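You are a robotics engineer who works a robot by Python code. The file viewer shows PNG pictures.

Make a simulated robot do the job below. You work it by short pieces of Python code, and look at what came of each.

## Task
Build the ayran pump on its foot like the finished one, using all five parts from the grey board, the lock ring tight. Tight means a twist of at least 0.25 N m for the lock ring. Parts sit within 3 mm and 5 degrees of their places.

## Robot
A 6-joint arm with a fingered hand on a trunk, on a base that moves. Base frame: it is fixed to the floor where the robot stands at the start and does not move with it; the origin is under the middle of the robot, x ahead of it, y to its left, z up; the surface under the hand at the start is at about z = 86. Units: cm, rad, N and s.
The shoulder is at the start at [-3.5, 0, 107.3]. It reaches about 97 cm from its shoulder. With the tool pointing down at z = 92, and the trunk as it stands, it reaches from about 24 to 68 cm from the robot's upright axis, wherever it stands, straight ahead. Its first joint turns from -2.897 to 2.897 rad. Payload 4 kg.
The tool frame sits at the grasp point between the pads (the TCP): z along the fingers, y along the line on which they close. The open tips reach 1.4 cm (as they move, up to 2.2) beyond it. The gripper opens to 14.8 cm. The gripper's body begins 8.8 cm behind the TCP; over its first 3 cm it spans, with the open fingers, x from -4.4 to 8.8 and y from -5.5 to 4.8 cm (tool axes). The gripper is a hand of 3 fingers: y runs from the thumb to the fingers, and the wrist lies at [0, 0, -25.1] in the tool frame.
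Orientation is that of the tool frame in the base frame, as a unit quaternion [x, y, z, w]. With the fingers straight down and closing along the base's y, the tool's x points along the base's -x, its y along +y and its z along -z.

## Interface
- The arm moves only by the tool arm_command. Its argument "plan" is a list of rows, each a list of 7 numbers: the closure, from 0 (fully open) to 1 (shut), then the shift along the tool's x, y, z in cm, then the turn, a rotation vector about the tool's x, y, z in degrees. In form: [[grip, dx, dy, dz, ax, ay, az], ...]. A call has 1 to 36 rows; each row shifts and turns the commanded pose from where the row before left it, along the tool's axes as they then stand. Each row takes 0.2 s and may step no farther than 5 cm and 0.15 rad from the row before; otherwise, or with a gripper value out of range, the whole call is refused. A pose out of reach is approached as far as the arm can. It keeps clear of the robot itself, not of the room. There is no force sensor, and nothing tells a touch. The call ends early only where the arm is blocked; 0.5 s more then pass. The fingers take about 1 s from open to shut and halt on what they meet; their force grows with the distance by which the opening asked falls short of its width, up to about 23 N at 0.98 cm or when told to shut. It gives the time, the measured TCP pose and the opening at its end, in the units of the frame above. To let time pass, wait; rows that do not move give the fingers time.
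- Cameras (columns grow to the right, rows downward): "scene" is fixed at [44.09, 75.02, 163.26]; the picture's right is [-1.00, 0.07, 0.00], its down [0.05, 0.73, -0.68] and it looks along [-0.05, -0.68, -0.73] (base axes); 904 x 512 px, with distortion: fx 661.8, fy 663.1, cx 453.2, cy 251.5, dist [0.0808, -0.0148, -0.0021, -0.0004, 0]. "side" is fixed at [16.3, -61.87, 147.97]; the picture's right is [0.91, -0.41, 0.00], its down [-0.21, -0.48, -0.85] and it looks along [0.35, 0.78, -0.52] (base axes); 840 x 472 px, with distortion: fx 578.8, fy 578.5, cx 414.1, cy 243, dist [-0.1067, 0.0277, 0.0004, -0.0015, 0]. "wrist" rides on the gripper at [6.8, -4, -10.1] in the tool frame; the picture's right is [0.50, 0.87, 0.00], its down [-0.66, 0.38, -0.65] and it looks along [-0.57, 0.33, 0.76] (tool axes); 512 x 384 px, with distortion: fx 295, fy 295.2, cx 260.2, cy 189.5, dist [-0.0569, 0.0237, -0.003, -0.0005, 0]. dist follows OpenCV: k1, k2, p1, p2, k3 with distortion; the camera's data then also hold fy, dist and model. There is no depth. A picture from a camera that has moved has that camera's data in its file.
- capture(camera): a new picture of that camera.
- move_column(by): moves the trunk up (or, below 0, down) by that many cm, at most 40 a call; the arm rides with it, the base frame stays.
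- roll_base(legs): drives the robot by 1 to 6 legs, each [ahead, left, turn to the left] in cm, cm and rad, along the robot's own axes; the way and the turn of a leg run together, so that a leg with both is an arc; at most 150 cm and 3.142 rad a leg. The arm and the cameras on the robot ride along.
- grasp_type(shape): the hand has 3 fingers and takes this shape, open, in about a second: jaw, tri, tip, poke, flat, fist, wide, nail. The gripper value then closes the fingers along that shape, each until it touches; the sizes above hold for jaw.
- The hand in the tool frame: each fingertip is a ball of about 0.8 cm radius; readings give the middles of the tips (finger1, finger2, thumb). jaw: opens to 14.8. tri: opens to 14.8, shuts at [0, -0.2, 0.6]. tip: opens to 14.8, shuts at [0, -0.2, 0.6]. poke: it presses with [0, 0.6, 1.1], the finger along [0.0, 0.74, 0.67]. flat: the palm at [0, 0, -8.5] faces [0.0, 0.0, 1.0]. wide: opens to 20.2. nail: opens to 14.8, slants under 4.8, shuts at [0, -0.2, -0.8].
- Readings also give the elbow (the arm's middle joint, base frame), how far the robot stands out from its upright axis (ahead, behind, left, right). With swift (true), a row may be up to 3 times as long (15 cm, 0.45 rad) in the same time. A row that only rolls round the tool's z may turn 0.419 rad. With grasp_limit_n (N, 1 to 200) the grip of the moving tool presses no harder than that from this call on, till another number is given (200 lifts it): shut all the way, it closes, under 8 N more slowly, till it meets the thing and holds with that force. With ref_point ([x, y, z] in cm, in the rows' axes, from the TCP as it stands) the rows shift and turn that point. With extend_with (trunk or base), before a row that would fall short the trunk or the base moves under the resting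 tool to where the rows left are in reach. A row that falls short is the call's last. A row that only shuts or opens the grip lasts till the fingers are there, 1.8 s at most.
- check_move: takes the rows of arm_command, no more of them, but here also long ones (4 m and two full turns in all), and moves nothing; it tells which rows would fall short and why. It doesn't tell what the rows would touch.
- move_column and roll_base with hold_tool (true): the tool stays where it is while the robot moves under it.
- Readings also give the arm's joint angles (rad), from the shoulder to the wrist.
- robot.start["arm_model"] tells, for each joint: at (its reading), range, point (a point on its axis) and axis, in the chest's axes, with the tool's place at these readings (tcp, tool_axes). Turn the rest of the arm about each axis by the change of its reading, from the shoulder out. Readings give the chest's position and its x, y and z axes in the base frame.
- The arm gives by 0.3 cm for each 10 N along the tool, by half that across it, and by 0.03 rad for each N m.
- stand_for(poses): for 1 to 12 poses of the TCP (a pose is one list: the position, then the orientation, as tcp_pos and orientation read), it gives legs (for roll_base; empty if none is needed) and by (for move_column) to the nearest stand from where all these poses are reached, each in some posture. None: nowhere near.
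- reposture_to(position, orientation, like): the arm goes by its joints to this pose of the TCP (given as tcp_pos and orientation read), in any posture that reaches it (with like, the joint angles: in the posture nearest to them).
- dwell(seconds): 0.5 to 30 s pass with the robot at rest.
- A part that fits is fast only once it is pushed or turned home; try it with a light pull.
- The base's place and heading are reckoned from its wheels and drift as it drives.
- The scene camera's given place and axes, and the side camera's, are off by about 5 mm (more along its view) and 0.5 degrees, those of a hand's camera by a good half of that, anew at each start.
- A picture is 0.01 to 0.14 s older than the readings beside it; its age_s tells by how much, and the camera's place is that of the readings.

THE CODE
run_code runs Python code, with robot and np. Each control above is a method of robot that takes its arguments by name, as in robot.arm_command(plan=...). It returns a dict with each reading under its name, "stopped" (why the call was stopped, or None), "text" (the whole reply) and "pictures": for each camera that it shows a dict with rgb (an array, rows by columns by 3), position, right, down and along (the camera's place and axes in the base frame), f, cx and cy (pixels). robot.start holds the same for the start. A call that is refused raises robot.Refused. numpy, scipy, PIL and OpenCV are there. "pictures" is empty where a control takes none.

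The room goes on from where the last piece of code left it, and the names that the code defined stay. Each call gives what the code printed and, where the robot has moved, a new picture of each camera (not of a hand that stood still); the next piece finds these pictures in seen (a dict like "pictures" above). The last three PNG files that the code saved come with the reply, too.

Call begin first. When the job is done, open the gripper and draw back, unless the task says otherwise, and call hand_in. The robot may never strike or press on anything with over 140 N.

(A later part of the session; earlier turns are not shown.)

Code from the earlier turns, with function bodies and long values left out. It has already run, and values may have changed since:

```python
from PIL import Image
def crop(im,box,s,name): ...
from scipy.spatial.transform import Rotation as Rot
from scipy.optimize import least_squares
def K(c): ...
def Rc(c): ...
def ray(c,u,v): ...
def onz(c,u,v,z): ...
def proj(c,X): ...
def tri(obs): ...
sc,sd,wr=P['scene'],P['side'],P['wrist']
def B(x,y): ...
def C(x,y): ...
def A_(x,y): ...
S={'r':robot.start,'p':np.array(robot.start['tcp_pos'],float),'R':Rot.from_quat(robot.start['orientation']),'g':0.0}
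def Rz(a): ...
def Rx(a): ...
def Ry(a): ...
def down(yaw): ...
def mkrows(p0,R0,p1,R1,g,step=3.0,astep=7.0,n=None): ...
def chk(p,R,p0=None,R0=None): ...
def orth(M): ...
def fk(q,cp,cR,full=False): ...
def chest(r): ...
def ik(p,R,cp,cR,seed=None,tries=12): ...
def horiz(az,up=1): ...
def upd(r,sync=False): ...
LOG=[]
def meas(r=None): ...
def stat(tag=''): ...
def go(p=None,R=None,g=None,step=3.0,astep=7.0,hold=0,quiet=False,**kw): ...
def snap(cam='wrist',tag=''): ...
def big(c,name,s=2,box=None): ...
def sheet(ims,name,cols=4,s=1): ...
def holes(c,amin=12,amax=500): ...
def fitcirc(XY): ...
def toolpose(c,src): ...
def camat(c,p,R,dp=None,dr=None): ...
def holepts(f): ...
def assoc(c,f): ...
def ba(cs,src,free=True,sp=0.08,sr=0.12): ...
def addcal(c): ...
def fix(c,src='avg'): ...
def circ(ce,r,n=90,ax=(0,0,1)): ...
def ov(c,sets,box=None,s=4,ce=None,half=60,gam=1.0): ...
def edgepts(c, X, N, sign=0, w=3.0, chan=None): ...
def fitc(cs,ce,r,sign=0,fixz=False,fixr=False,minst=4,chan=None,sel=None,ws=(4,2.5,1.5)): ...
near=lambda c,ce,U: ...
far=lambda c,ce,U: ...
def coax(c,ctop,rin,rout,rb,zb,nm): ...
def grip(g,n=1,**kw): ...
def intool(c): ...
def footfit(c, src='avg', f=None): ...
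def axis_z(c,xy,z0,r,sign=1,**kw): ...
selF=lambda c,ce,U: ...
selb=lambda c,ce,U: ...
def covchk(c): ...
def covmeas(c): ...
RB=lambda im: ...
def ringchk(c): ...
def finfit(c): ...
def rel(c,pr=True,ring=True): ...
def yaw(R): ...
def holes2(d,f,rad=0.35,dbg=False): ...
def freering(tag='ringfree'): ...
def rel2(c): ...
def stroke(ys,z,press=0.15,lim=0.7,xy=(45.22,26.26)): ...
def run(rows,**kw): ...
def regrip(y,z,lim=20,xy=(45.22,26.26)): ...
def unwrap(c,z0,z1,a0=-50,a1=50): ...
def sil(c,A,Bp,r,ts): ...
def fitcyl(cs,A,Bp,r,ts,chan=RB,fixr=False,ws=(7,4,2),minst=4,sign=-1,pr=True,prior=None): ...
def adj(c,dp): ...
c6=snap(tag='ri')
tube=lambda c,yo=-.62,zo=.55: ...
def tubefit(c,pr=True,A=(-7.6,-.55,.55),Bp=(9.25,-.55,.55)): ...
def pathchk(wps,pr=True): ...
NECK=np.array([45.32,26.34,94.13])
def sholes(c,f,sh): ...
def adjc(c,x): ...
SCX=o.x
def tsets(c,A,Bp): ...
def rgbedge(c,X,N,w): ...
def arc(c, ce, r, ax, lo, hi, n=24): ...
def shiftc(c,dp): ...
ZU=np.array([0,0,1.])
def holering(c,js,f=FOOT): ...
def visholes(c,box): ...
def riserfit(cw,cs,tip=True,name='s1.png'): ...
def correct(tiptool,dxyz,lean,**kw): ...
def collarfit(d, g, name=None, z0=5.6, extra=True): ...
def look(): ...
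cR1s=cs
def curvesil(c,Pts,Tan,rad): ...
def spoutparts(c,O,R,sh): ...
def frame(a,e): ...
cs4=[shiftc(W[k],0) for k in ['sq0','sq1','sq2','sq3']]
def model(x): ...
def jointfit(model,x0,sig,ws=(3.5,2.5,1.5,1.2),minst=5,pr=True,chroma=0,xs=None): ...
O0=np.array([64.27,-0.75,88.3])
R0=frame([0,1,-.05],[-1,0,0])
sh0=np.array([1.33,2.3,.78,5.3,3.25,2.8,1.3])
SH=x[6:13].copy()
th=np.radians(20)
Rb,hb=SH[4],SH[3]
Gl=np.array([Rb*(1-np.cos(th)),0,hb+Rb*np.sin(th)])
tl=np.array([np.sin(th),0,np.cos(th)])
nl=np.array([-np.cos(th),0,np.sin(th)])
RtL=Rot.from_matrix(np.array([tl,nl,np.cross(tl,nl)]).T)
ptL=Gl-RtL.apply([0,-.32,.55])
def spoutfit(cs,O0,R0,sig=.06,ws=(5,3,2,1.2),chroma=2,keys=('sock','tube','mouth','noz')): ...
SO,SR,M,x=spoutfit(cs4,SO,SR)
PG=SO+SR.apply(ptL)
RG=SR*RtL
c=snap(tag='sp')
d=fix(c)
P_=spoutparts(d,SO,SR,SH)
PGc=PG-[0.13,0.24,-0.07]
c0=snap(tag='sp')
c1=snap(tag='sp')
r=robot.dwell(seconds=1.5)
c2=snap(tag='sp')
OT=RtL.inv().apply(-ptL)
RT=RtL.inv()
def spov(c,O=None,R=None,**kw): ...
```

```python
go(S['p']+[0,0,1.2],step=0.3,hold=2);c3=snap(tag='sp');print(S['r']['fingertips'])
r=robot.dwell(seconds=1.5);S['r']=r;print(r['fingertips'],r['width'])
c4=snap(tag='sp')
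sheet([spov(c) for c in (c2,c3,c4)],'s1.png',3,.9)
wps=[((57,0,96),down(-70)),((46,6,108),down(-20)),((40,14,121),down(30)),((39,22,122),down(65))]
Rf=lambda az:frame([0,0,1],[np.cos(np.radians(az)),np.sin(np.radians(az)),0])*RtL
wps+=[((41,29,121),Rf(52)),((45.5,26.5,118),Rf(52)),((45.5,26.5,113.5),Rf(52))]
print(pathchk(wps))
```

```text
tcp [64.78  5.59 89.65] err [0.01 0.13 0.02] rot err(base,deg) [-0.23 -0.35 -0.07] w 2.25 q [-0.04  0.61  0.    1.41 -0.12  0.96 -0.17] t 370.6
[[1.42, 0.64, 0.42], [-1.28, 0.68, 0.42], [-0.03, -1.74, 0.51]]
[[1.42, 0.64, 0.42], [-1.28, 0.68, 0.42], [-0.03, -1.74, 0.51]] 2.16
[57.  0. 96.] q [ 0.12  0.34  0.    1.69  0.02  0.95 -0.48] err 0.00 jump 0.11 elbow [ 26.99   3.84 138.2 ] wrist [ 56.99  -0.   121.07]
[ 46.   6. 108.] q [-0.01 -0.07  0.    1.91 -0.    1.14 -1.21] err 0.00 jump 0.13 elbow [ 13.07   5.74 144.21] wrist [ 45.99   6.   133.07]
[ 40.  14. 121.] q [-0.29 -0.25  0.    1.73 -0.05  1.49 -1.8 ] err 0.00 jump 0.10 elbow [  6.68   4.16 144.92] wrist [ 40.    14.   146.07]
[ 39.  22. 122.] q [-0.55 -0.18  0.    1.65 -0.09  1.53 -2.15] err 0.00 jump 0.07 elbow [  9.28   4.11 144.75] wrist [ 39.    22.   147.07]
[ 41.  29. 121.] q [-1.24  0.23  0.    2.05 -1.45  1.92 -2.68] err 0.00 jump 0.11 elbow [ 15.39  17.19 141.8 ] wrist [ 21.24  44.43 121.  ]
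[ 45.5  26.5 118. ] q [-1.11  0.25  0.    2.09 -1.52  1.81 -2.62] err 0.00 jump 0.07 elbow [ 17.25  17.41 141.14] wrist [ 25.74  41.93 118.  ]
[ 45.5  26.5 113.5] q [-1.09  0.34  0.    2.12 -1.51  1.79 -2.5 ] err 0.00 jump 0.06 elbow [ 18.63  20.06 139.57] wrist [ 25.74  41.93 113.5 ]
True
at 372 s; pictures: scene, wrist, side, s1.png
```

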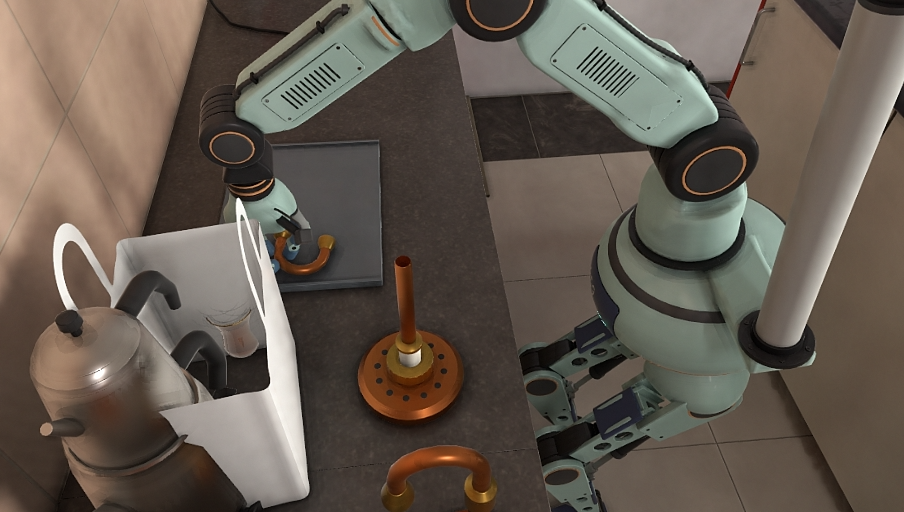

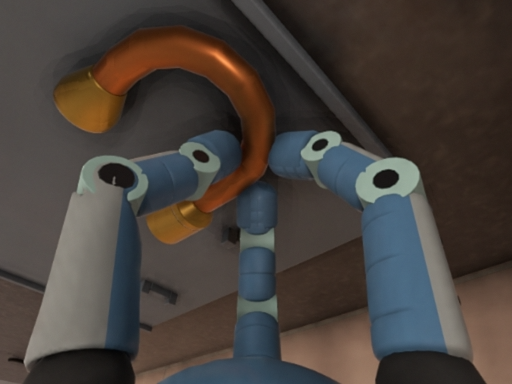

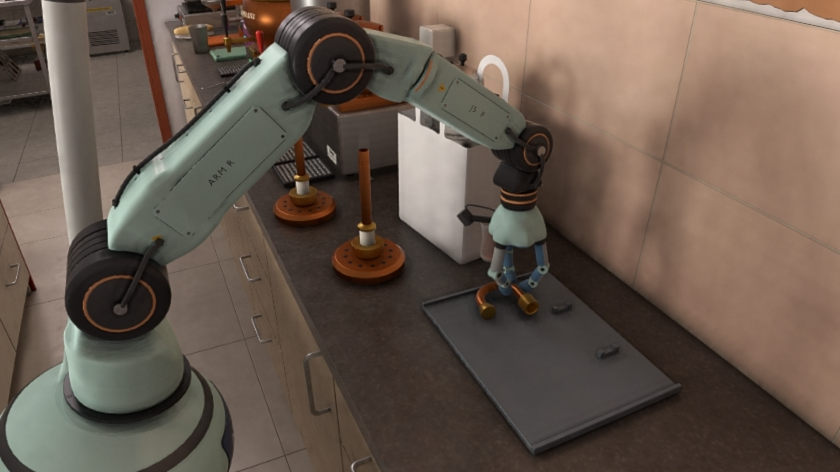

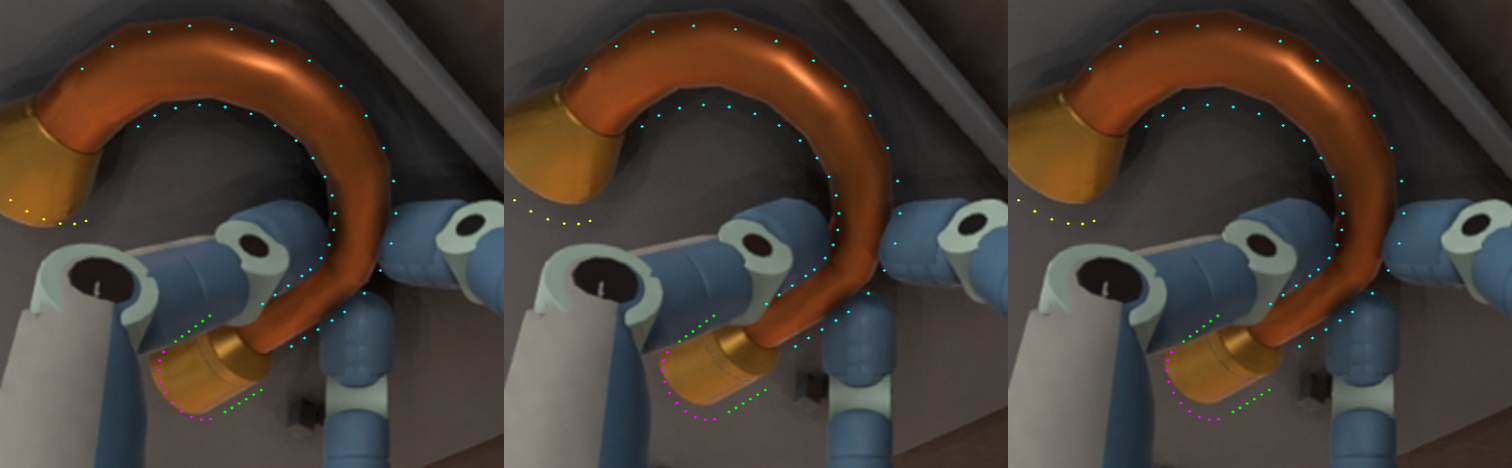

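```python
go(PGc,step=0.3,hold=2);c2=snap(tag='sp')
for n in (10,14,18,23):
    grip(0.95 if n<23 else 1.0,2,grasp_limit_n=n)
c3=snap(tag='sp')
go(S['p']+[0,0,1.5],step=0.3,hold=2);print(S['r']['fingertips'])
r=robot.dwell(seconds=1.0);S['r']=r;print(r['fingertips'],r['width'])
c4=snap(tag='sp')
sheet([spov(c) for c in (c2,c3,c4)],'s1.png',3,.9)
```

```text
tcp [64.82  5.48 88.51] err [0.05 0.02 0.08] rot err(base,deg) [-0.07 -0.33 -0.07] w 2.22 q [-0.04  0.62  0.    1.41 -0.12  0.94 -0.17] t 373.4
g 0.95 w 2.17 [[1.19, 0.7, 0.46], [-1.2, 0.71, 0.41], [0.05, -1.59, 0.5]]
g 0.95 w 2.12 [[1.18, 0.64, 0.32], [-1.2, 0.71, 0.41], [0.02, -1.58, 0.39]]
g 0.95 w 2.15 [[0.96, 0.61, 0.38], [-1.05, 0.66, 0.27], [0.02, -1.58, 0.39]]
g 1.0 w 2.12 [[0.95, 0.66, 0.28], [-1.05, 0.66, 0.27], [0.02, -1.58, 0.39]]
 tcp [64.78  5.54 89.92] err [ 0.01  0.08 -0.01] rot err(base,deg) [-0.02 -0.08 -0.08] w 2.11 q [-0.04  0.61  0.    1.39 -0.11  0.98 -0.18] t 377.3
[[0.95, 0.66, 0.28], [-1.05, 0.66, 0.27], [0.02, -1.58, 0.39]]
[[1.0, 0.62, 0.25], [-1.05, 0.66, 0.27], [0.02, -1.58, 0.39]] 2.08
at 378 s; pictures: scene, wrist, side, s1.png
```

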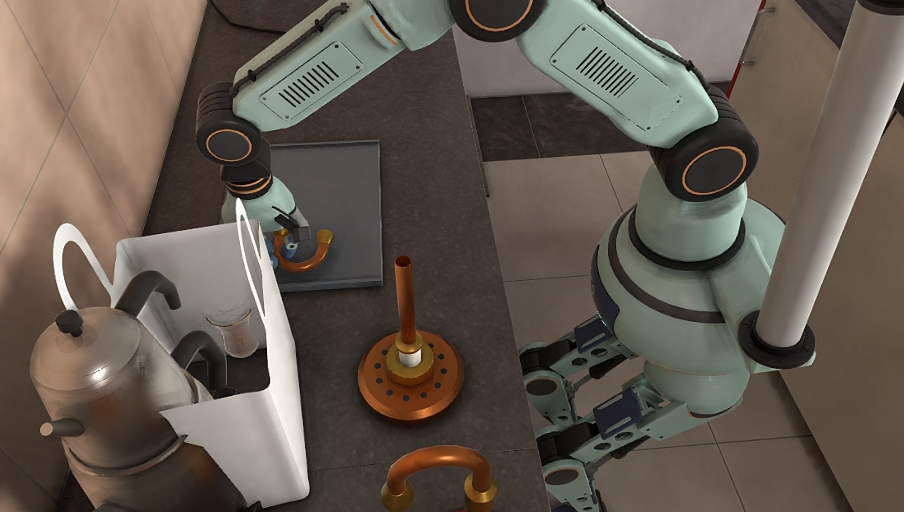

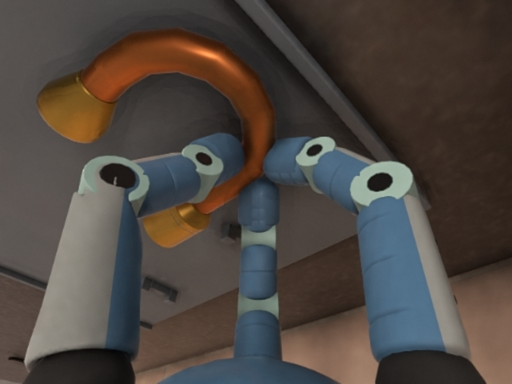

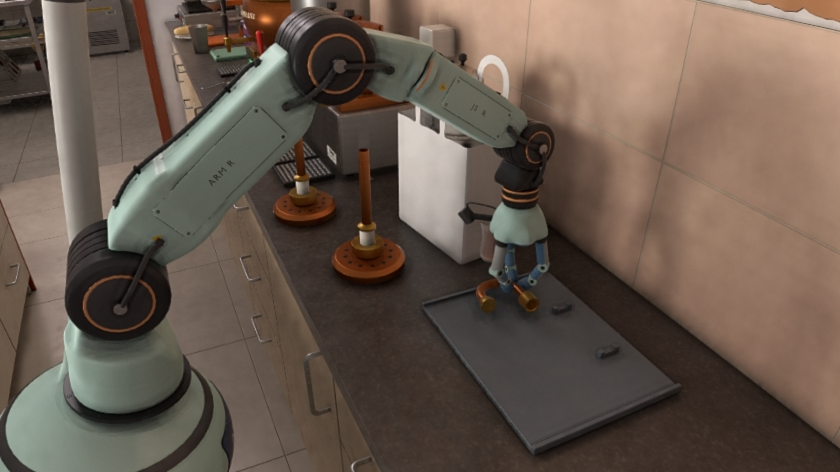

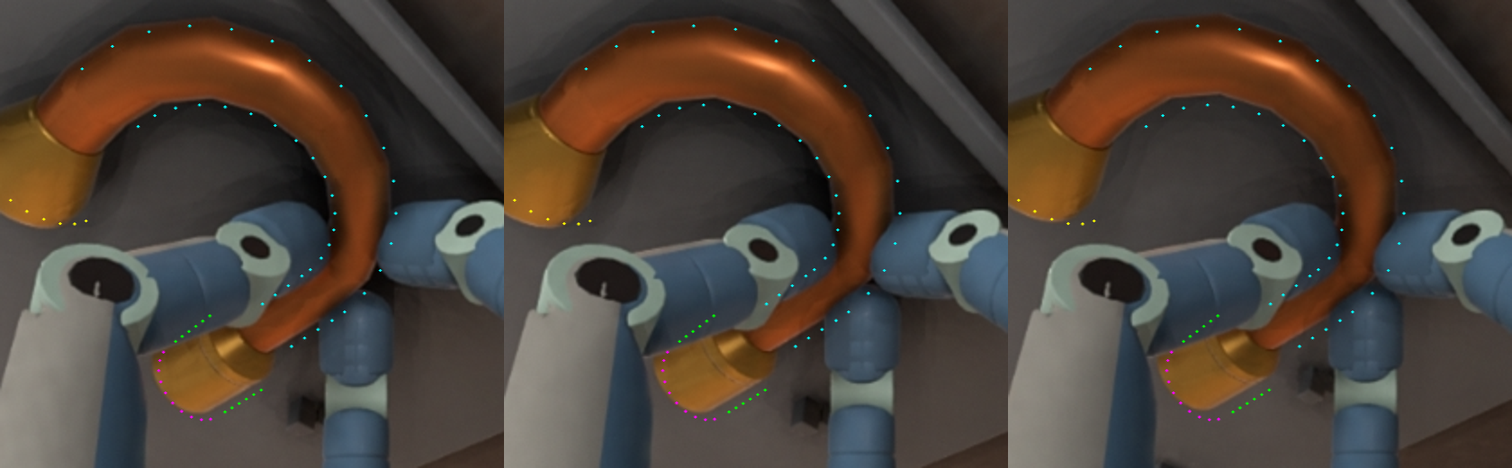

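```python
go(S['p']+[-1,-2,3],step=1,quiet=True)
for p,R in wps[:2]: go(p,R,step=2.2,astep=5,quiet=True)
c5=snap(tag='sp');print(S['r']['fingertips'])
for p,R in wps[2:4]: go(p,R,step=2.2,astep=5,quiet=True)
go((42,27,121),Rf(52),step=2,astep=5,hold=1)
c6=snap(tag='sp');print(S['r']['fingertips'])
sheet([spov(c) for c in (c4,c5,c6)],'s1.png',3,.9)
```

```text
[[1.0, 0.62, 0.25], [-0.96, 0.61, 0.26], [0.02, -1.58, 0.39]]
Traceback (most recent call last):
  File "code77", line 6, in <module>
    go((42,27,121),Rf(52),step=2,astep=5,hold=1)
    ~~^^^^^^^^^^^^^^^^^^^^^^^^^^^^^^^^^^^^^^^^^^
  File "code7", line 21, in go
    r=run(rows,**kw)
  File "code46", line 8, in run
    upd(r,True); S['g']=ch[-1][0]; raise RuntimeError('SHORT: '+str(r['stopped'])+'\n'+r['text'])
                                   ^^^^^^^^^^^^^^^^^^^^^^^^^^^^^^^^^^^^^^^^^^^^^^^^^^^^^^^^^^^^^^
RuntimeError: SHORT: None
clock: 392.1
tcp_pos: [40.86, 25.02, 121.42]
orientation: [0.733, -0.478, 0.424, 0.233]
width: 2.01
shape: jaw
fingertips: [[1.01, 0.49, 0.35], [-0.94, 0.56, 0.49], [0.02, -1.58, 0.39]]
joint angles: [-1.077, 0.133, 0.0, 1.7, -0.953, 1.869, -2.417]
elbow: [15.7, 13.35, 142.76]
out of reach, approached as far as the arm can: row 16 (row 16: the arm would meet the robot's body; short by 0.2 cm and 0.087 rad)
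joints allow a turn about the tool's z of: [5.411, -0.524]
trunk travel left (down, up): [-22.5, 9.2]
robot x, y, heading: [9.06, 5.47, -0.002]
stands out: [36.4, 30.2, 43.7, 26.0]
chest position: [2.58, 5.73, 107.84]
chest axes: [[0.9857, 0.0002, -0.1687], [-0.0002, 1.0, 0.0], [0.1687, 0.0, 0.9857]]
at 392 s; pictures: scene, wrist, side
```

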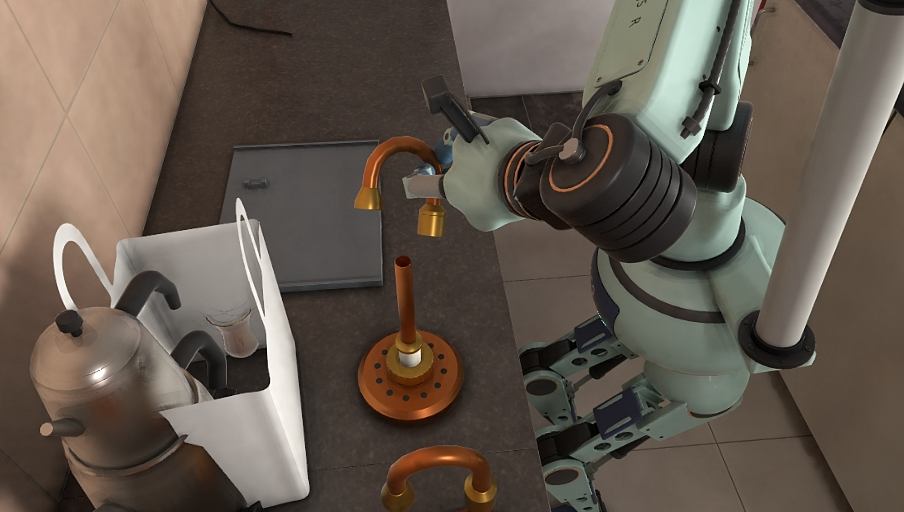

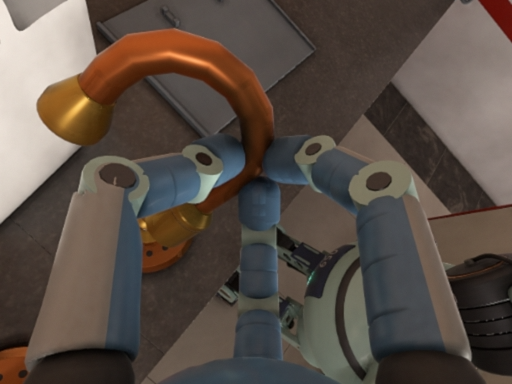

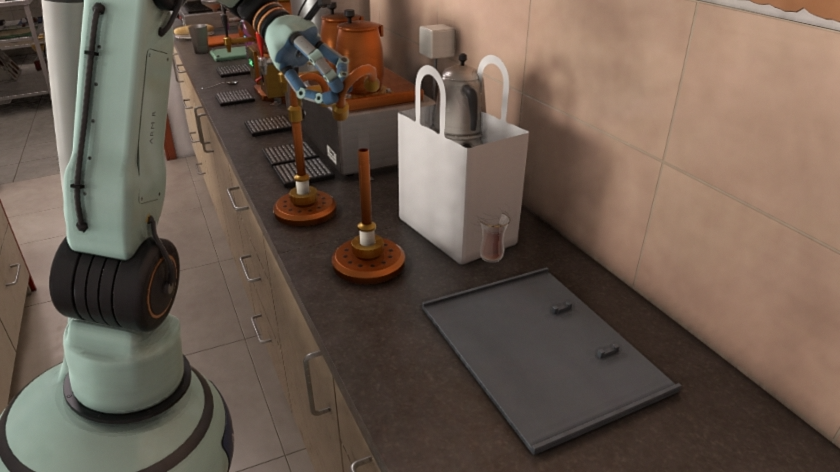

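```python
def chkp(wps):
    rows=[];p0,R0=S['p'],S['R']
    for p,R in wps:
        rows+=mkrows(p0,R0,p,R,S['g'],step=4,astep=8);p0,R0=np.array(p,float),R
    t=robot.check_move(plan=rows[:36])['text'];return len(rows),t.split('\nfingertips')[0]
for az in (45,52,60,68):
    print(az,chkp([((45.5,26.5,119),S['R']),((45.5,26.5,118),Rf(az)),((45.5,26.5,113),Rf(az))]))
```

```text
45 (10, 'every row is in reach')
52 (11, 'every row is in reach')
60 (11, 'every row is in reach')
68 (12, "would fall short: row 8, 9, 10 (row 8: the arm would meet the robot's body; short by 0.1 cm and 0.105 rad; another posture of the arm reaches the last pose; with extend_with the robot looks for a place from which the rows are in reach)")
at 392 s; pictures: scene, wrist, side
```

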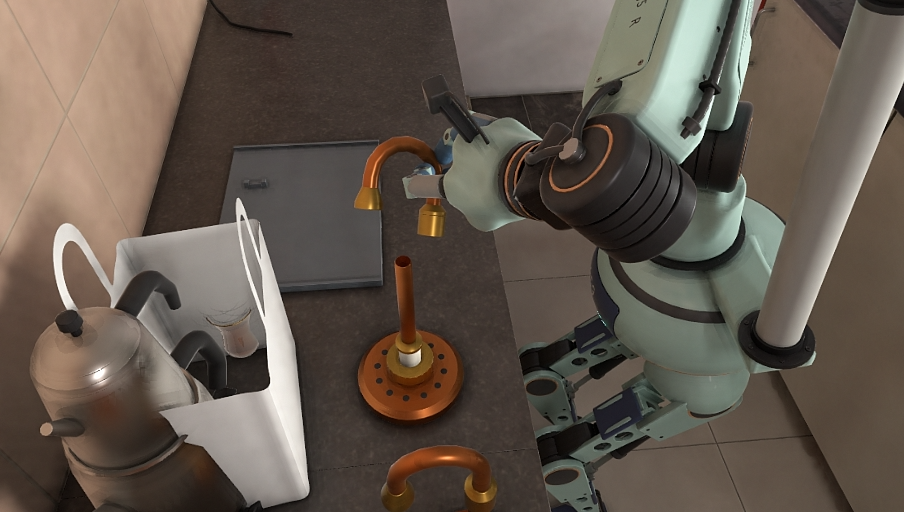

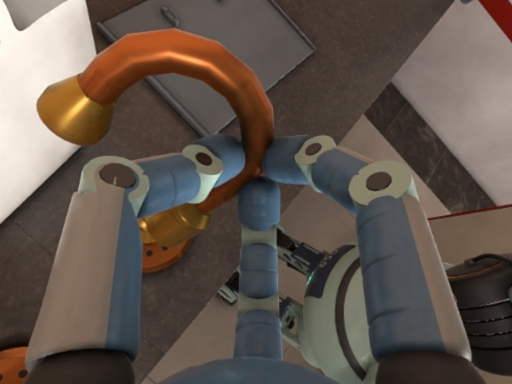

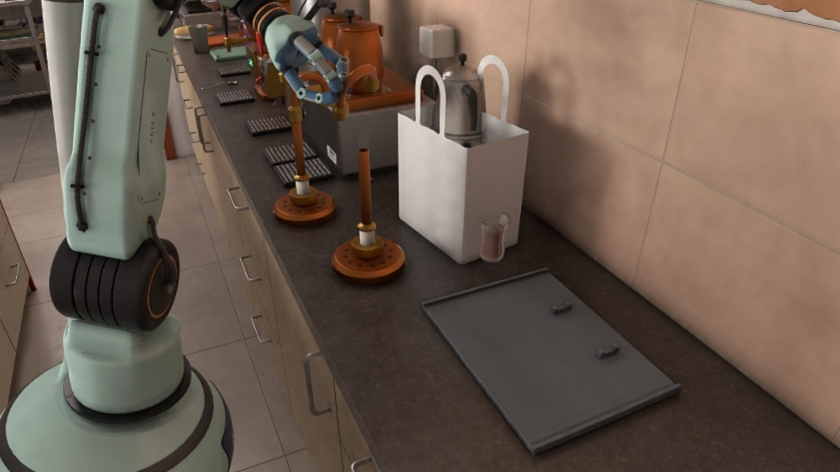

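```python
go((45.3,26.3,119.5),step=1.5)
go((45.3,26.3,118.5),Rf(52),step=1.5,astep=4,hold=2)
cw=snap(tag='sp');cs=snap('scene');cd=snap('side');print(S['r']['fingertips'])
# calibrate side camera in this frame
Xs=np.array([[68.75,-18.49,89.84],[60.67,-6.15,90.88],[55.15,-18.25,88.6],[70.42,-14.28,88.49],[41.88,31.8,90.42]]);Us=np.array([B(863,454),B(492,290),B(545,590),B(815,397),A_(508,928)])
o=least_squares(lambda x:np.r_[((proj(adjc(sd,x),Xs)-Us)/.5).ravel(),x[:3]/.8,x[3:]/.5],np.zeros(6));SDX=o.x;print(SDX,o.fun.round(1))
pt,Rt=toolpose(cw,'avg');O=pt+Rt.apply(OT);R=Rt*RT;TOP=np.array([NECK[0],NECK[1],109.6]);print(O-TOP)
def allov(d,O,R,half,s,ce):
    P_=spoutparts(d,O,R,SH);return ov(d,[P_[k][0] for k in P_]+[sil(d,TOP-[0,0,14],TOP,.9,np.linspace(0,1,15))[0],circ(TOP,.9,16)],ce=ce,half=half,s=s,gam=.8)
sheet([allov(adjc(cs,SCX),O,R,80,5,TOP+[1,1,2]),allov(adjc(cd,SDX),O,R,80,5,TOP+[1,1,0])],'s1.png',2)
Image.fromarray(allov(fix(cw),O,R,140,3,O+[0,0,3])).save('s2.png')
```

```text
tcp [ 45.17  26.3  119.5 ] err [-0.13  0.    0.  ] rot err(base,deg) [ 0.02  0.11 -0.16] w 2.01 q [-1.    0.23  0.    1.61 -0.98  1.81 -2.46] t 393.3
 tcp [ 45.2   26.46 118.4 ] err [-0.1   0.16 -0.1 ] rot err(base,deg) [-0.1   0.14  0.11] w 2.03 q [-1.11  0.24  0.    2.09 -1.52  1.81 -2.64] t 396.3
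[[1.01, 0.49, 0.35], [-0.94, 0.56, 0.49], [0.0, -1.45, 0.35]]
[-0.2  -0.17 -0.08 -0.    0.02  0.2 ] [-0.3 -0.6  0.2  1.1 -0.2 -0.1  0.4 -0.1 -0.2 -0.3 -0.3 -0.2 -0.1 -0.   0.   0.4]
[ 0.37 -0.23  2.44]
at 396 s; pictures: scene, wrist, side, s1.png, s2.png
```

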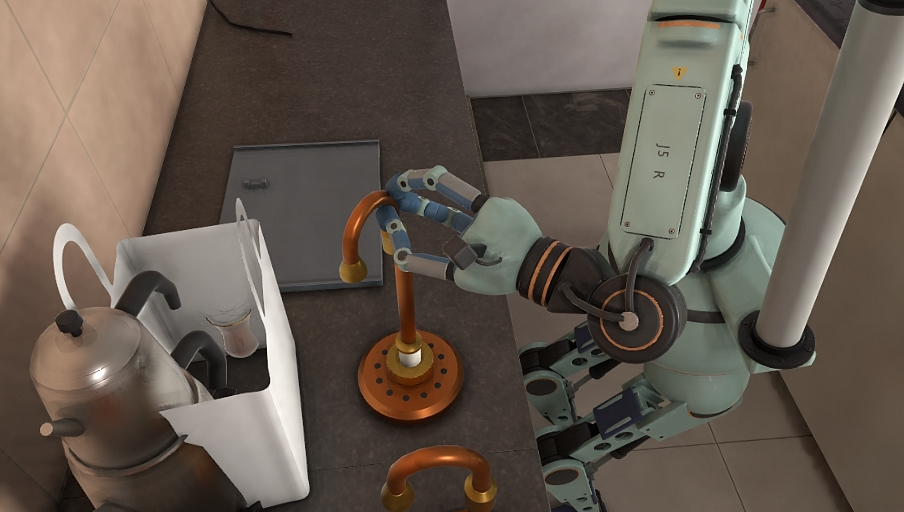

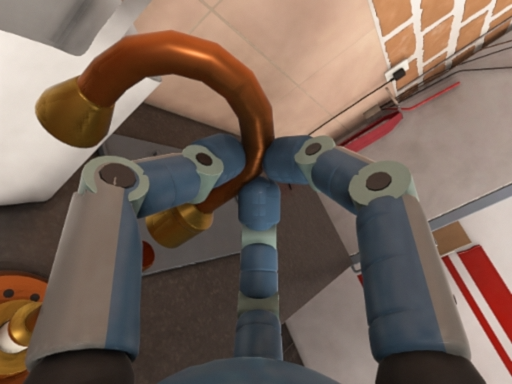

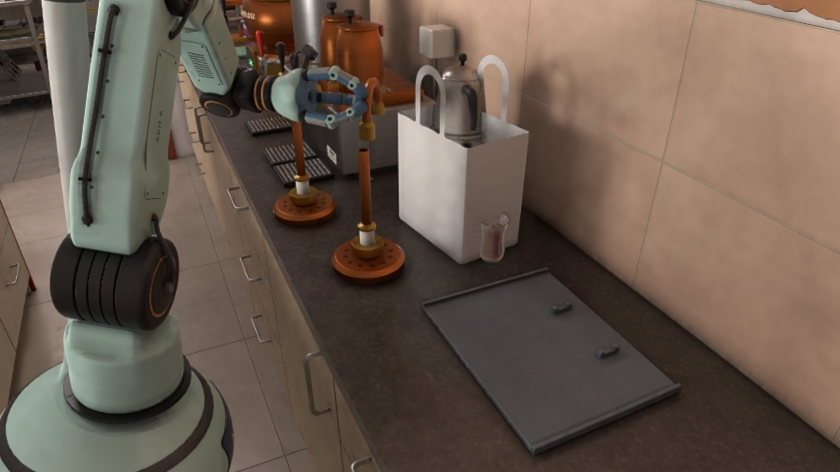

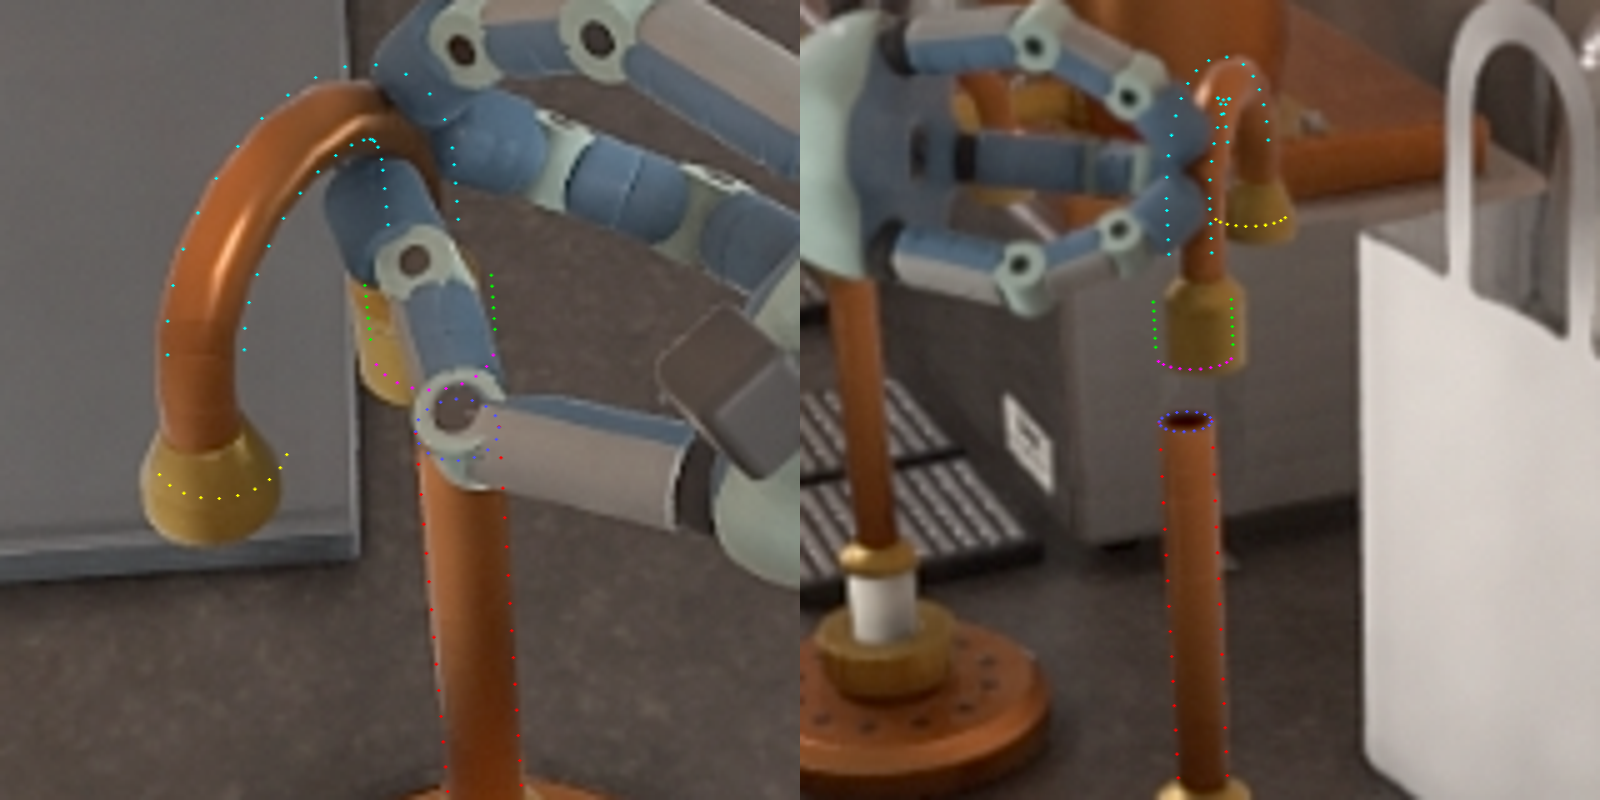

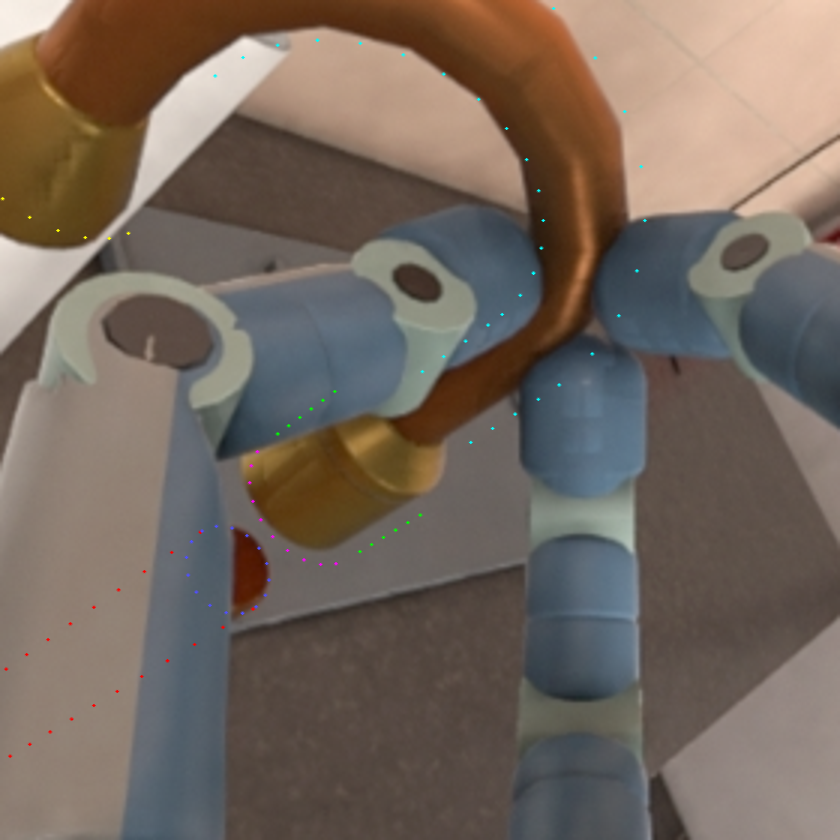

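```python
def tubepts(c,O,R,ths=None,hs=None,side=None):
    rs,ls,rt,hb,Rb,hn0,rn=SH;e=R.apply([1,0,0]);a=R.apply([0,0,1])
    if ths is not None:
        t=np.radians(ths);Pts=[O+hb*a+Rb*e+Rb*(-np.cos(k)*e+np.sin(k)*a) for k in t];Tan=[np.sin(k)*e+np.cos(k)*a for k in t]
    else: Pts=[O+h*a for h in hs];Tan=[a]*len(hs)
    return curvesil(c,Pts,Tan,[rt]*len(Pts))
def pick(c,XN,fn):
    X,N=XN;return X,N,fn
INH={'O':OT+np.array([0,-.22,.3]),'R':RT,'hn':2.4}
def spfit(cw,cs,cd,name='s1.png',ws=(4,3,2,1.5,1.2),wtop=True):
    dw,ds,dd=[shiftc(c,0) for c in (fix(cw),adjc(cs,SCX),adjc(cd,SDX))]
    pt,Rt=toolpose(cw,'avg');O0=pt+Rt.apply(INH['O']);R0=Rt*INH['R'];rs=SH[0]
    gap=O0[2]-TOP[2];ztop=min(TOP[2]-.3,O0[2]-.7)
    def one(XN,k): return XN[0][k::2],XN[1][k::2]
    def rim(c,ce,r,a,lo,hi,n=9):
        X,N=arc(c,ce,r,a,lo,hi,n);return X,N
    # which silhouette side is the free one
    ks=int(np.argmin(proj(ds,sil(ds,O0,O0+ZU,rs,[.5])[0])[:,0]));kw=int(np.argmax(proj(dw,sil(dw,O0,O0+ZU,rs,[.5])[0])[:,1]))
    def model(x):
        O=O0+x[:3];R=Rot.from_rotvec(x[3:6],degrees=True)*R0;a=R.apply([0,0,1]);e=R.apply([1,0,0]);NZ=O+2*SH[4]*e+x[6]*a
        w=shiftc(dw,x[7:10]);s=shiftc(ds,x[10:13]);d=shiftc(dd,x[13:16]);T=TOP+[0,0,x[16]]
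        RB_=np.array([*TOP[:2],97]);RT_=np.array([*TOP[:2],ztop])
        M=[(w,*tubepts(w,O,R,np.linspace(45,175,14)),1),(w,*one(sil(w,O,O+2.3*a,rs,np.linspace(.15,.85,6)),kw),1),(w,*rim(w,O,rs,a,-60,45),1),(w,*rim(w,NZ,1.3,a,-50,50),1),
           (s,*tubepts(s,O,R,np.linspace(105,175,8)),1),(s,*rim(s,NZ,1.3,a,-80,80),1),(s,*one(sil(s,O,O+2.3*a,rs,np.linspace(.1,.7,4)),ks),1),(s,*sil(s,RB_,np.array([*TOP[:2],min(106,ztop-2)]),.9,np.linspace(0,1,10)),1),
           (d,*sil(d,O,O+2.3*a,rs,np.linspace(.1,.8,5)),1),(d,*rim(d,O,rs,a,-60,60,7),1),(d,*rim(d,NZ,1.3,a,-60,70,7),1),(d,*sil(d,RB_,RT_,.9,np.linspace(0,1,14)),1),(d,*tubepts(d,O,R,hs=[3.2,3.5]),1)]
        if gap>.9: M+=[(d,*rim(d,T,.88,ZU,130,230,5),1)]
        if wtop:
            X,N=circ(T,.89,36),circ([0,0,0],1,36);uv=proj(dw,circ(TOP,.89,36));k=(uv[:,0]>144)&(uv[:,1]>proj(dw,TOP)[0,1]-4)
            if k.sum()>2: M+=[(w,X[k],N[k],1)]
        return M
    x0=np.zeros(17);x0[6]=INH['hn']
    x=jointfit(model,x0,np.r_[[.5]*3,[4]*3,.3,[.15]*3,[.12]*3,[.12]*3,.1],ws=ws)
    O=O0+x[:3];R=Rot.from_rotvec(x[3:6],degrees=True)*R0;a=R.apply([0,0,1]);e=R.apply([1,0,0])
    Oi=Rt.inv().apply(O-pt-x[7:10])
    print('mouth-top',(O-TOP).round(3),'lean',np.degrees(a[:2]).round(2),'nozzle az %.1f'%np.degrees(np.arctan2(e[1],e[0])),'in tool',Oi.round(2),(Rt.inv()*R*RT.inv()).as_rotvec(degrees=True))
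    M=model(x);g=lambda c:[m[1] for m in M if m[0]['cam']==c];cam=lambda c:[m[0] for m in M if m[0]['cam']==c][0]
    sheet([ov(cam('wrist'),g('wrist'),box=(20,10,300,290),s=2,gam=.8),ov(cam('scene'),g('scene'),ce=O+[1.5,1.5,1],half=70,s=4,gam=.8),ov(cam('side'),g('side'),ce=O+[1,1,1.5],half=40,s=7,gam=.8)],name,3,.92)
    return O,R,Oi,Rt.inv()*R,x
O,R,Oi,Ri,x=spfit(cw,cs,cd,ws=(6,4,3,2,1.5,1.2))
```

```text
fit [-0.059, -0.039, -0.026, -0.141, 0.565, 1.621, 2.296, -0.025, -0.027, -0.002, 0.018, -0.502, -0.046, -0.057, 0.155, 0.038, 0.007]
 sd [0.01, 0.03, 0.08, 0.17, 0.22, 0.29, 0.03, 0.01, 0.03, 0.07, 0.01, 0.13, 0.12, 0.06, 0.18, 0.09, 0.07]
 resid [(26, 0.15), (6, -0.19), (8, 0.19), (7, 0.01), (16, 0.08), (8, -0.3), (3, 0.42), (16, -0.16), (10, -0.18), (5, -0.45), (6, 0.17), (25, -0.33), (4, 0.35), (5, 0.01), (9, -0.02)]
mouth-top [ 0.67 -0.29  2.34] lean [0.67 0.19] nozzle az 53.7 in tool [-6.05 -2.5   0.83] [ 1.65  0.22 -0.46]
at 396 s; pictures: s1.png
```

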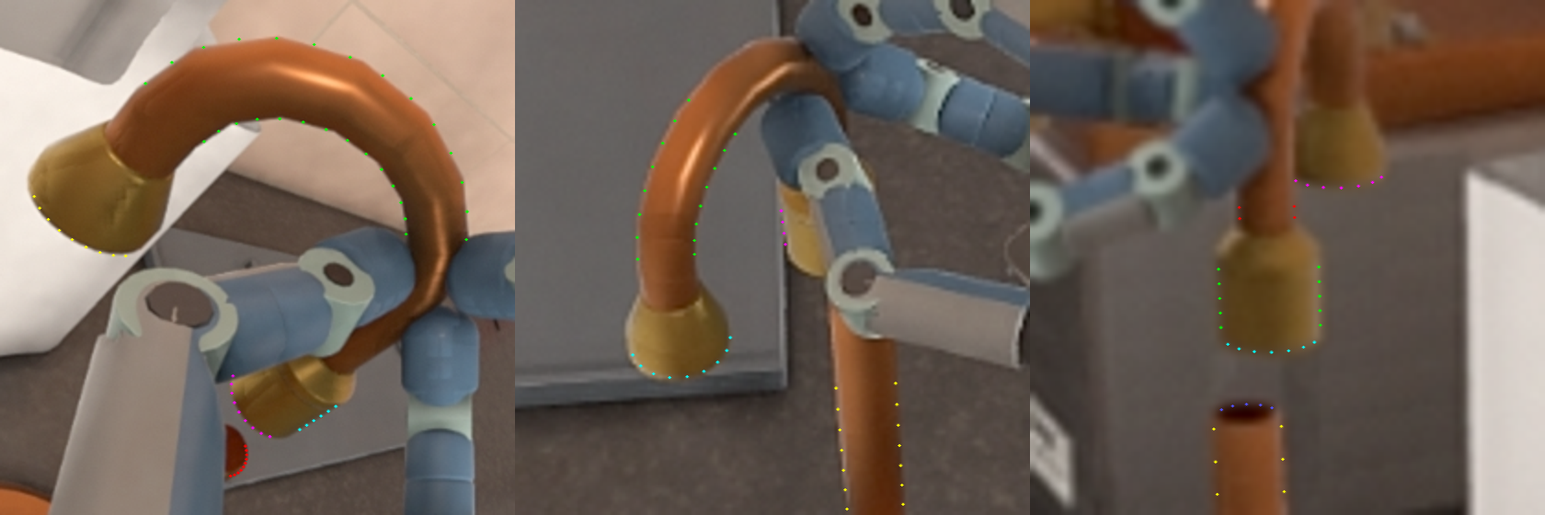

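```python
INH.update(O=Oi,R=Ri,hn=x[6]);SH[5]=x[6]
s_=adjc(cR1s,SCX);imA=ov(s_,[circ(TOP,.9,20)],ce=TOP,half=20,s=10,gam=.8)
correct(Oi,[-.67,.29,-1.5],[.6,.19],step=.5,hold=2)
cw=snap(tag='sp');cs=snap('scene');cd=snap('side');print(S['r']['fingertips'])
O,R,Oi,Ri,x=spfit(cw,cs,cd)
Image.fromarray(imA).save('s2.png')
```

```text
tcp [ 44.44  26.38 117.17] err [-0.12 -0.19  0.18] rot err(base,deg) [0.27 0.12 0.08] w 2.03 q [-1.12  0.27  0.    2.11 -1.51  1.82 -2.58] t 397.6
[[1.01, 0.49, 0.35], [-0.94, 0.56, 0.49], [0.0, -1.45, 0.35]]
fit [0.092, 0.312, -0.258, 0.357, -0.014, 0.21, 2.315, 0.107, 0.259, -0.251, 0.011, -0.205, 0.026, -0.073, 0.122, 0.068, 0.008]
 sd [0.02, 0.05, 0.09, 0.19, 0.25, 0.31, 0.03, 0.02, 0.05, 0.09, 0.01, 0.12, 0.11, 0.06, 0.17, 0.11, 0.08]
 resid [(26, 0.24), (6, -0.26), (7, 0.33), (9, 0.04), (15, 0.21), (9, -0.0), (4, 0.46), (16, -0.16), (10, -0.31), (4, -0.31), (2, 0.42), (26, -0.36), (3, 0.26), (5, -0.07), (6, -0.12)]
mouth-top [0.1  0.15 0.72] lean [ 0.15 -0.62] nozzle az 53.9 in tool [-6.05 -2.53  0.79] [ 1.91  0.1  -0.17]
at 398 s; pictures: scene, wrist, side, s1.png, s2.png
```

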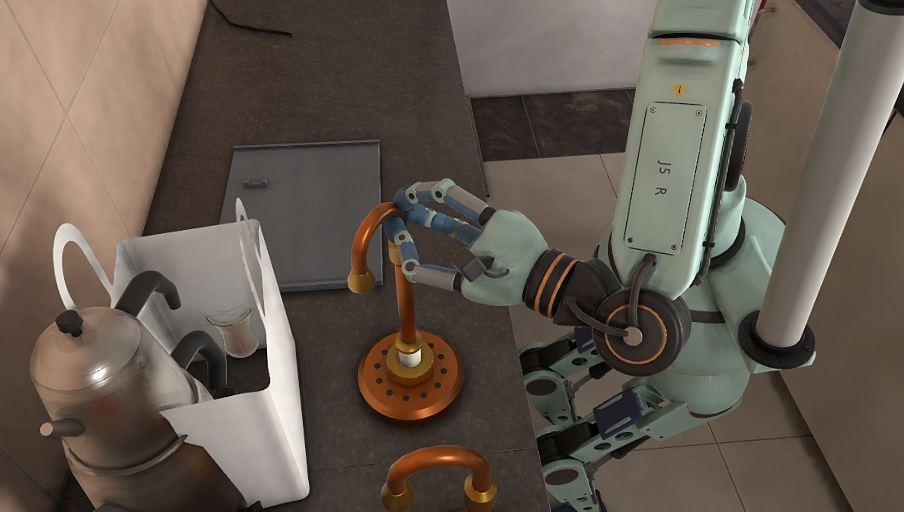

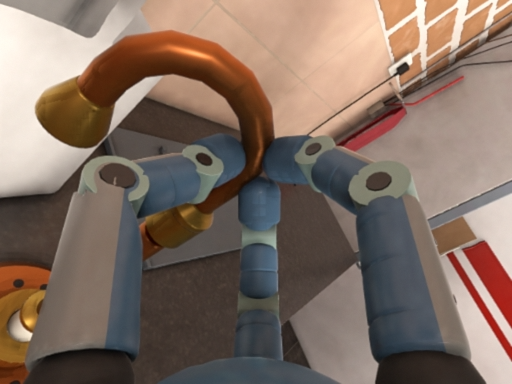

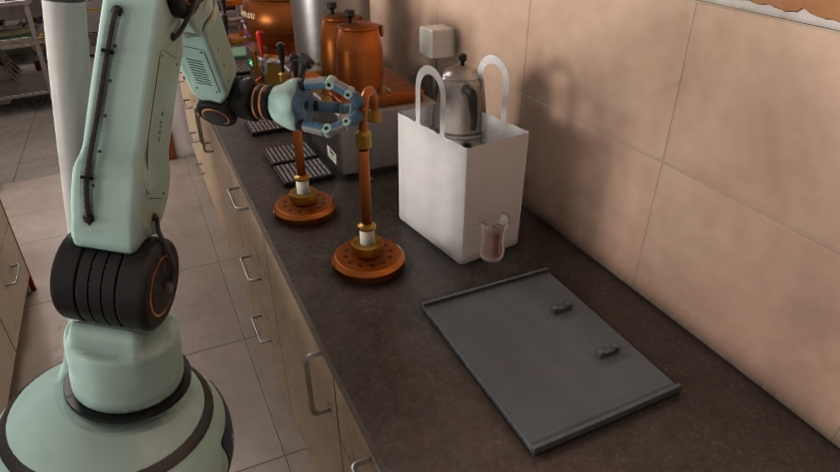

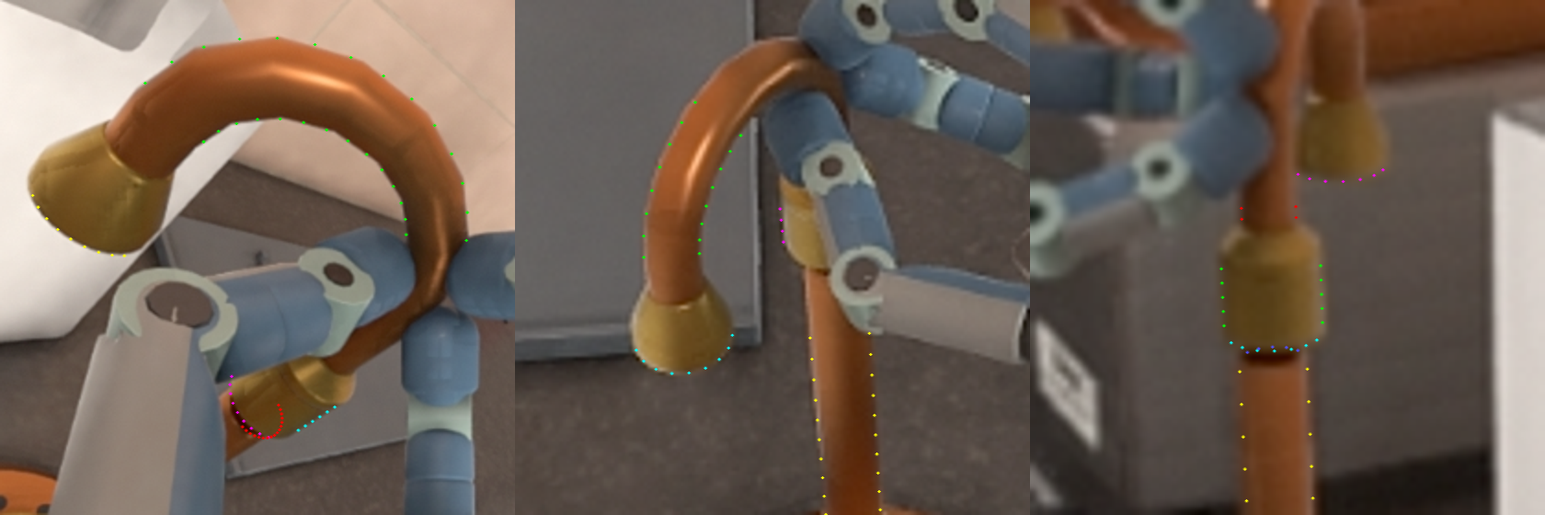

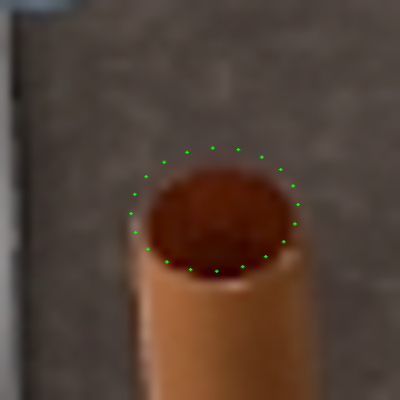

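```python
cd_first=[c for c in LOG if c['cam']=='side'][-2]
def spfit(cw,cs,cd,name='s1.png',ws=(3,2,1.5,1.2)):
    dw,ds,dd,ds0,dd0=[shiftc(c,0) for c in (fix(cw),adjc(cs,SCX),adjc(cd,SDX),adjc(cR1s,SCX),adjc(cd_first,SDX))]
    pt,Rt=toolpose(cw,'avg');O0=pt+Rt.apply(INH['O']);R0=Rt*INH['R'];rs=SH[0]
    ztop=min(TOP[2]-.3,O0[2]-.9)
    one=lambda XN,k:(XN[0][k::2],XN[1][k::2])
    ks=int(np.argmin(proj(ds,sil(ds,O0,O0+ZU,rs,[.5])[0])[:,0]));kw=int(np.argmax(proj(dw,sil(dw,O0,O0+ZU,rs,[.5])[0])[:,1]))
    zs=np.arange(104,109.5,.25);Xw=one(sil(dw,np.array([*TOP[:2],0]),np.array([*TOP[:2],1]),.9,zs),kw)[0];uv=proj(dw,Xw);zs=zs[(uv[:,0]>144)&(zs<O0[2]-1.5)]
    def model(x):
        O=O0+x[:3];R=Rot.from_rotvec(x[3:6],degrees=True)*R0;a=R.apply([0,0,1]);e=R.apply([1,0,0]);NZ=O+2*SH[4]*e+x[6]*a
        w=shiftc(dw,x[7:10]);s=shiftc(ds,x[10:13]);d=shiftc(dd,x[13:16]);s0=shiftc(ds0,x[10:13]);d0=shiftc(dd0,x[13:16]);T=TOP+[0,0,x[16]]
        RB_=np.array([*TOP[:2],97]);RT_=np.array([*TOP[:2],ztop])
        M=[(w,*tubepts(w,O,R,np.linspace(45,175,14)),1),(w,*one(sil(w,O,O+2.3*a,rs,np.linspace(.15,.85,6)),kw),1),(w,*arc(w,O,rs,a,-60,45,9),1),(w,*arc(w,NZ,1.3,a,-50,50,9),1),
           (s,*tubepts(s,O,R,np.linspace(105,175,8)),1),(s,*arc(s,NZ,1.3,a,-80,80,9),1),(s,*one(sil(s,O,O+2.3*a,rs,np.linspace(.1,.7,4)),ks),1),(s,*sil(s,RB_,np.array([*TOP[:2],min(106,ztop-2)]),.9,np.linspace(0,1,10)),1),
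           (d,*sil(d,O,O+2.3*a,rs,np.linspace(.1,.8,5)),1),(d,*arc(d,O,rs,a,-60,60,7),1),(d,*arc(d,NZ,1.3,a,-60,70,7),1),(d,*sil(d,RB_,RT_,.9,np.linspace(0,1,14)),1),(d,*tubepts(d,O,R,hs=[3.2,3.5]),1)]
        if len(zs): M+=[(w,*one(sil(w,np.array([*TOP[:2],0]),np.array([*TOP[:2],1]),.9,zs),kw),1)]
        M+=[(s0,circ(T,.8,16),circ([0,0,0],1,16),1),(d0,circ(T,.8,12),circ([0,0,0],1,12),1)]
        return M
    x0=np.zeros(17);x0[6]=INH['hn'];xs=x0.copy();xs[11]=-.15
    x=jointfit(model,x0,np.r_[[.5]*3,[4]*3,.05,[.15]*3,[.2]*3,[.15]*3,.1],ws=ws,xs=xs)
    O=O0+x[:3];R=Rot.from_rotvec(x[3:6],degrees=True)*R0;a=R.apply([0,0,1]);e=R.apply([1,0,0])
    Oi=Rt.inv().apply(O-pt-x[7:10])
    print('mouth-top',(O-TOP-[0,0,x[16]]).round(3),'lean',np.degrees(a[:2]).round(2),'nozzle az %.1f'%np.degrees(np.arctan2(e[1],e[0])),'in tool',Oi.round(2),(Rt.inv()*R*RT.inv()).as_rotvec(degrees=True))
    M=model(x)[:-2];g=lambda c:[m[1] for m in M if m[0]['cam']==c];cam=lambda c:[m[0] for m in M if m[0]['cam']==c][0]
    sheet([ov(cam('wrist'),g('wrist'),box=(120,180,232,292),s=5,gam=.8),ov(cam('scene'),g('scene'),ce=O+[1.5,1.5,1],half=70,s=4,gam=.8),ov(cam('side'),g('side'),ce=O+[1,1,1.5],half=40,s=7,gam=.8)],name,3,.92)
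    return O,R,Oi,Rt.inv()*R,x
O,R,Oi,Ri,x=spfit(cw,cs,cd)
```

```text
fit [0.058, 0.122, -0.173, 0.269, -0.211, -0.028, 2.285, 0.061, 0.076, -0.163, 0.038, -0.744, -0.363, -0.03, 0.252, 0.045, 0.188]
 sd [0.01, 0.03, 0.14, 0.18, 0.23, 0.26, 0.03, 0.01, 0.04, 0.14, 0.01, 0.2, 0.25, 0.09, 0.26, 0.13, 0.14]
 resid [(26, 0.22), (6, -0.37), (7, 0.28), (9, 0.02), (15, 0.2), (9, -0.2), (4, 0.01), (16, -0.09), (10, -0.29), (6, -0.44), (5, 0.36), (26, -0.33), (2, -0.13), (5, 0.14), (16, 0.17), (12, 0.43)]
mouth-top [ 0.07 -0.04  0.62] lean [-0.05 -0.54] nozzle az 53.6 in tool [-6.05 -2.54  0.8 ] [ 1.62  0.22 -0.12]
at 398 s; pictures: s1.png
```

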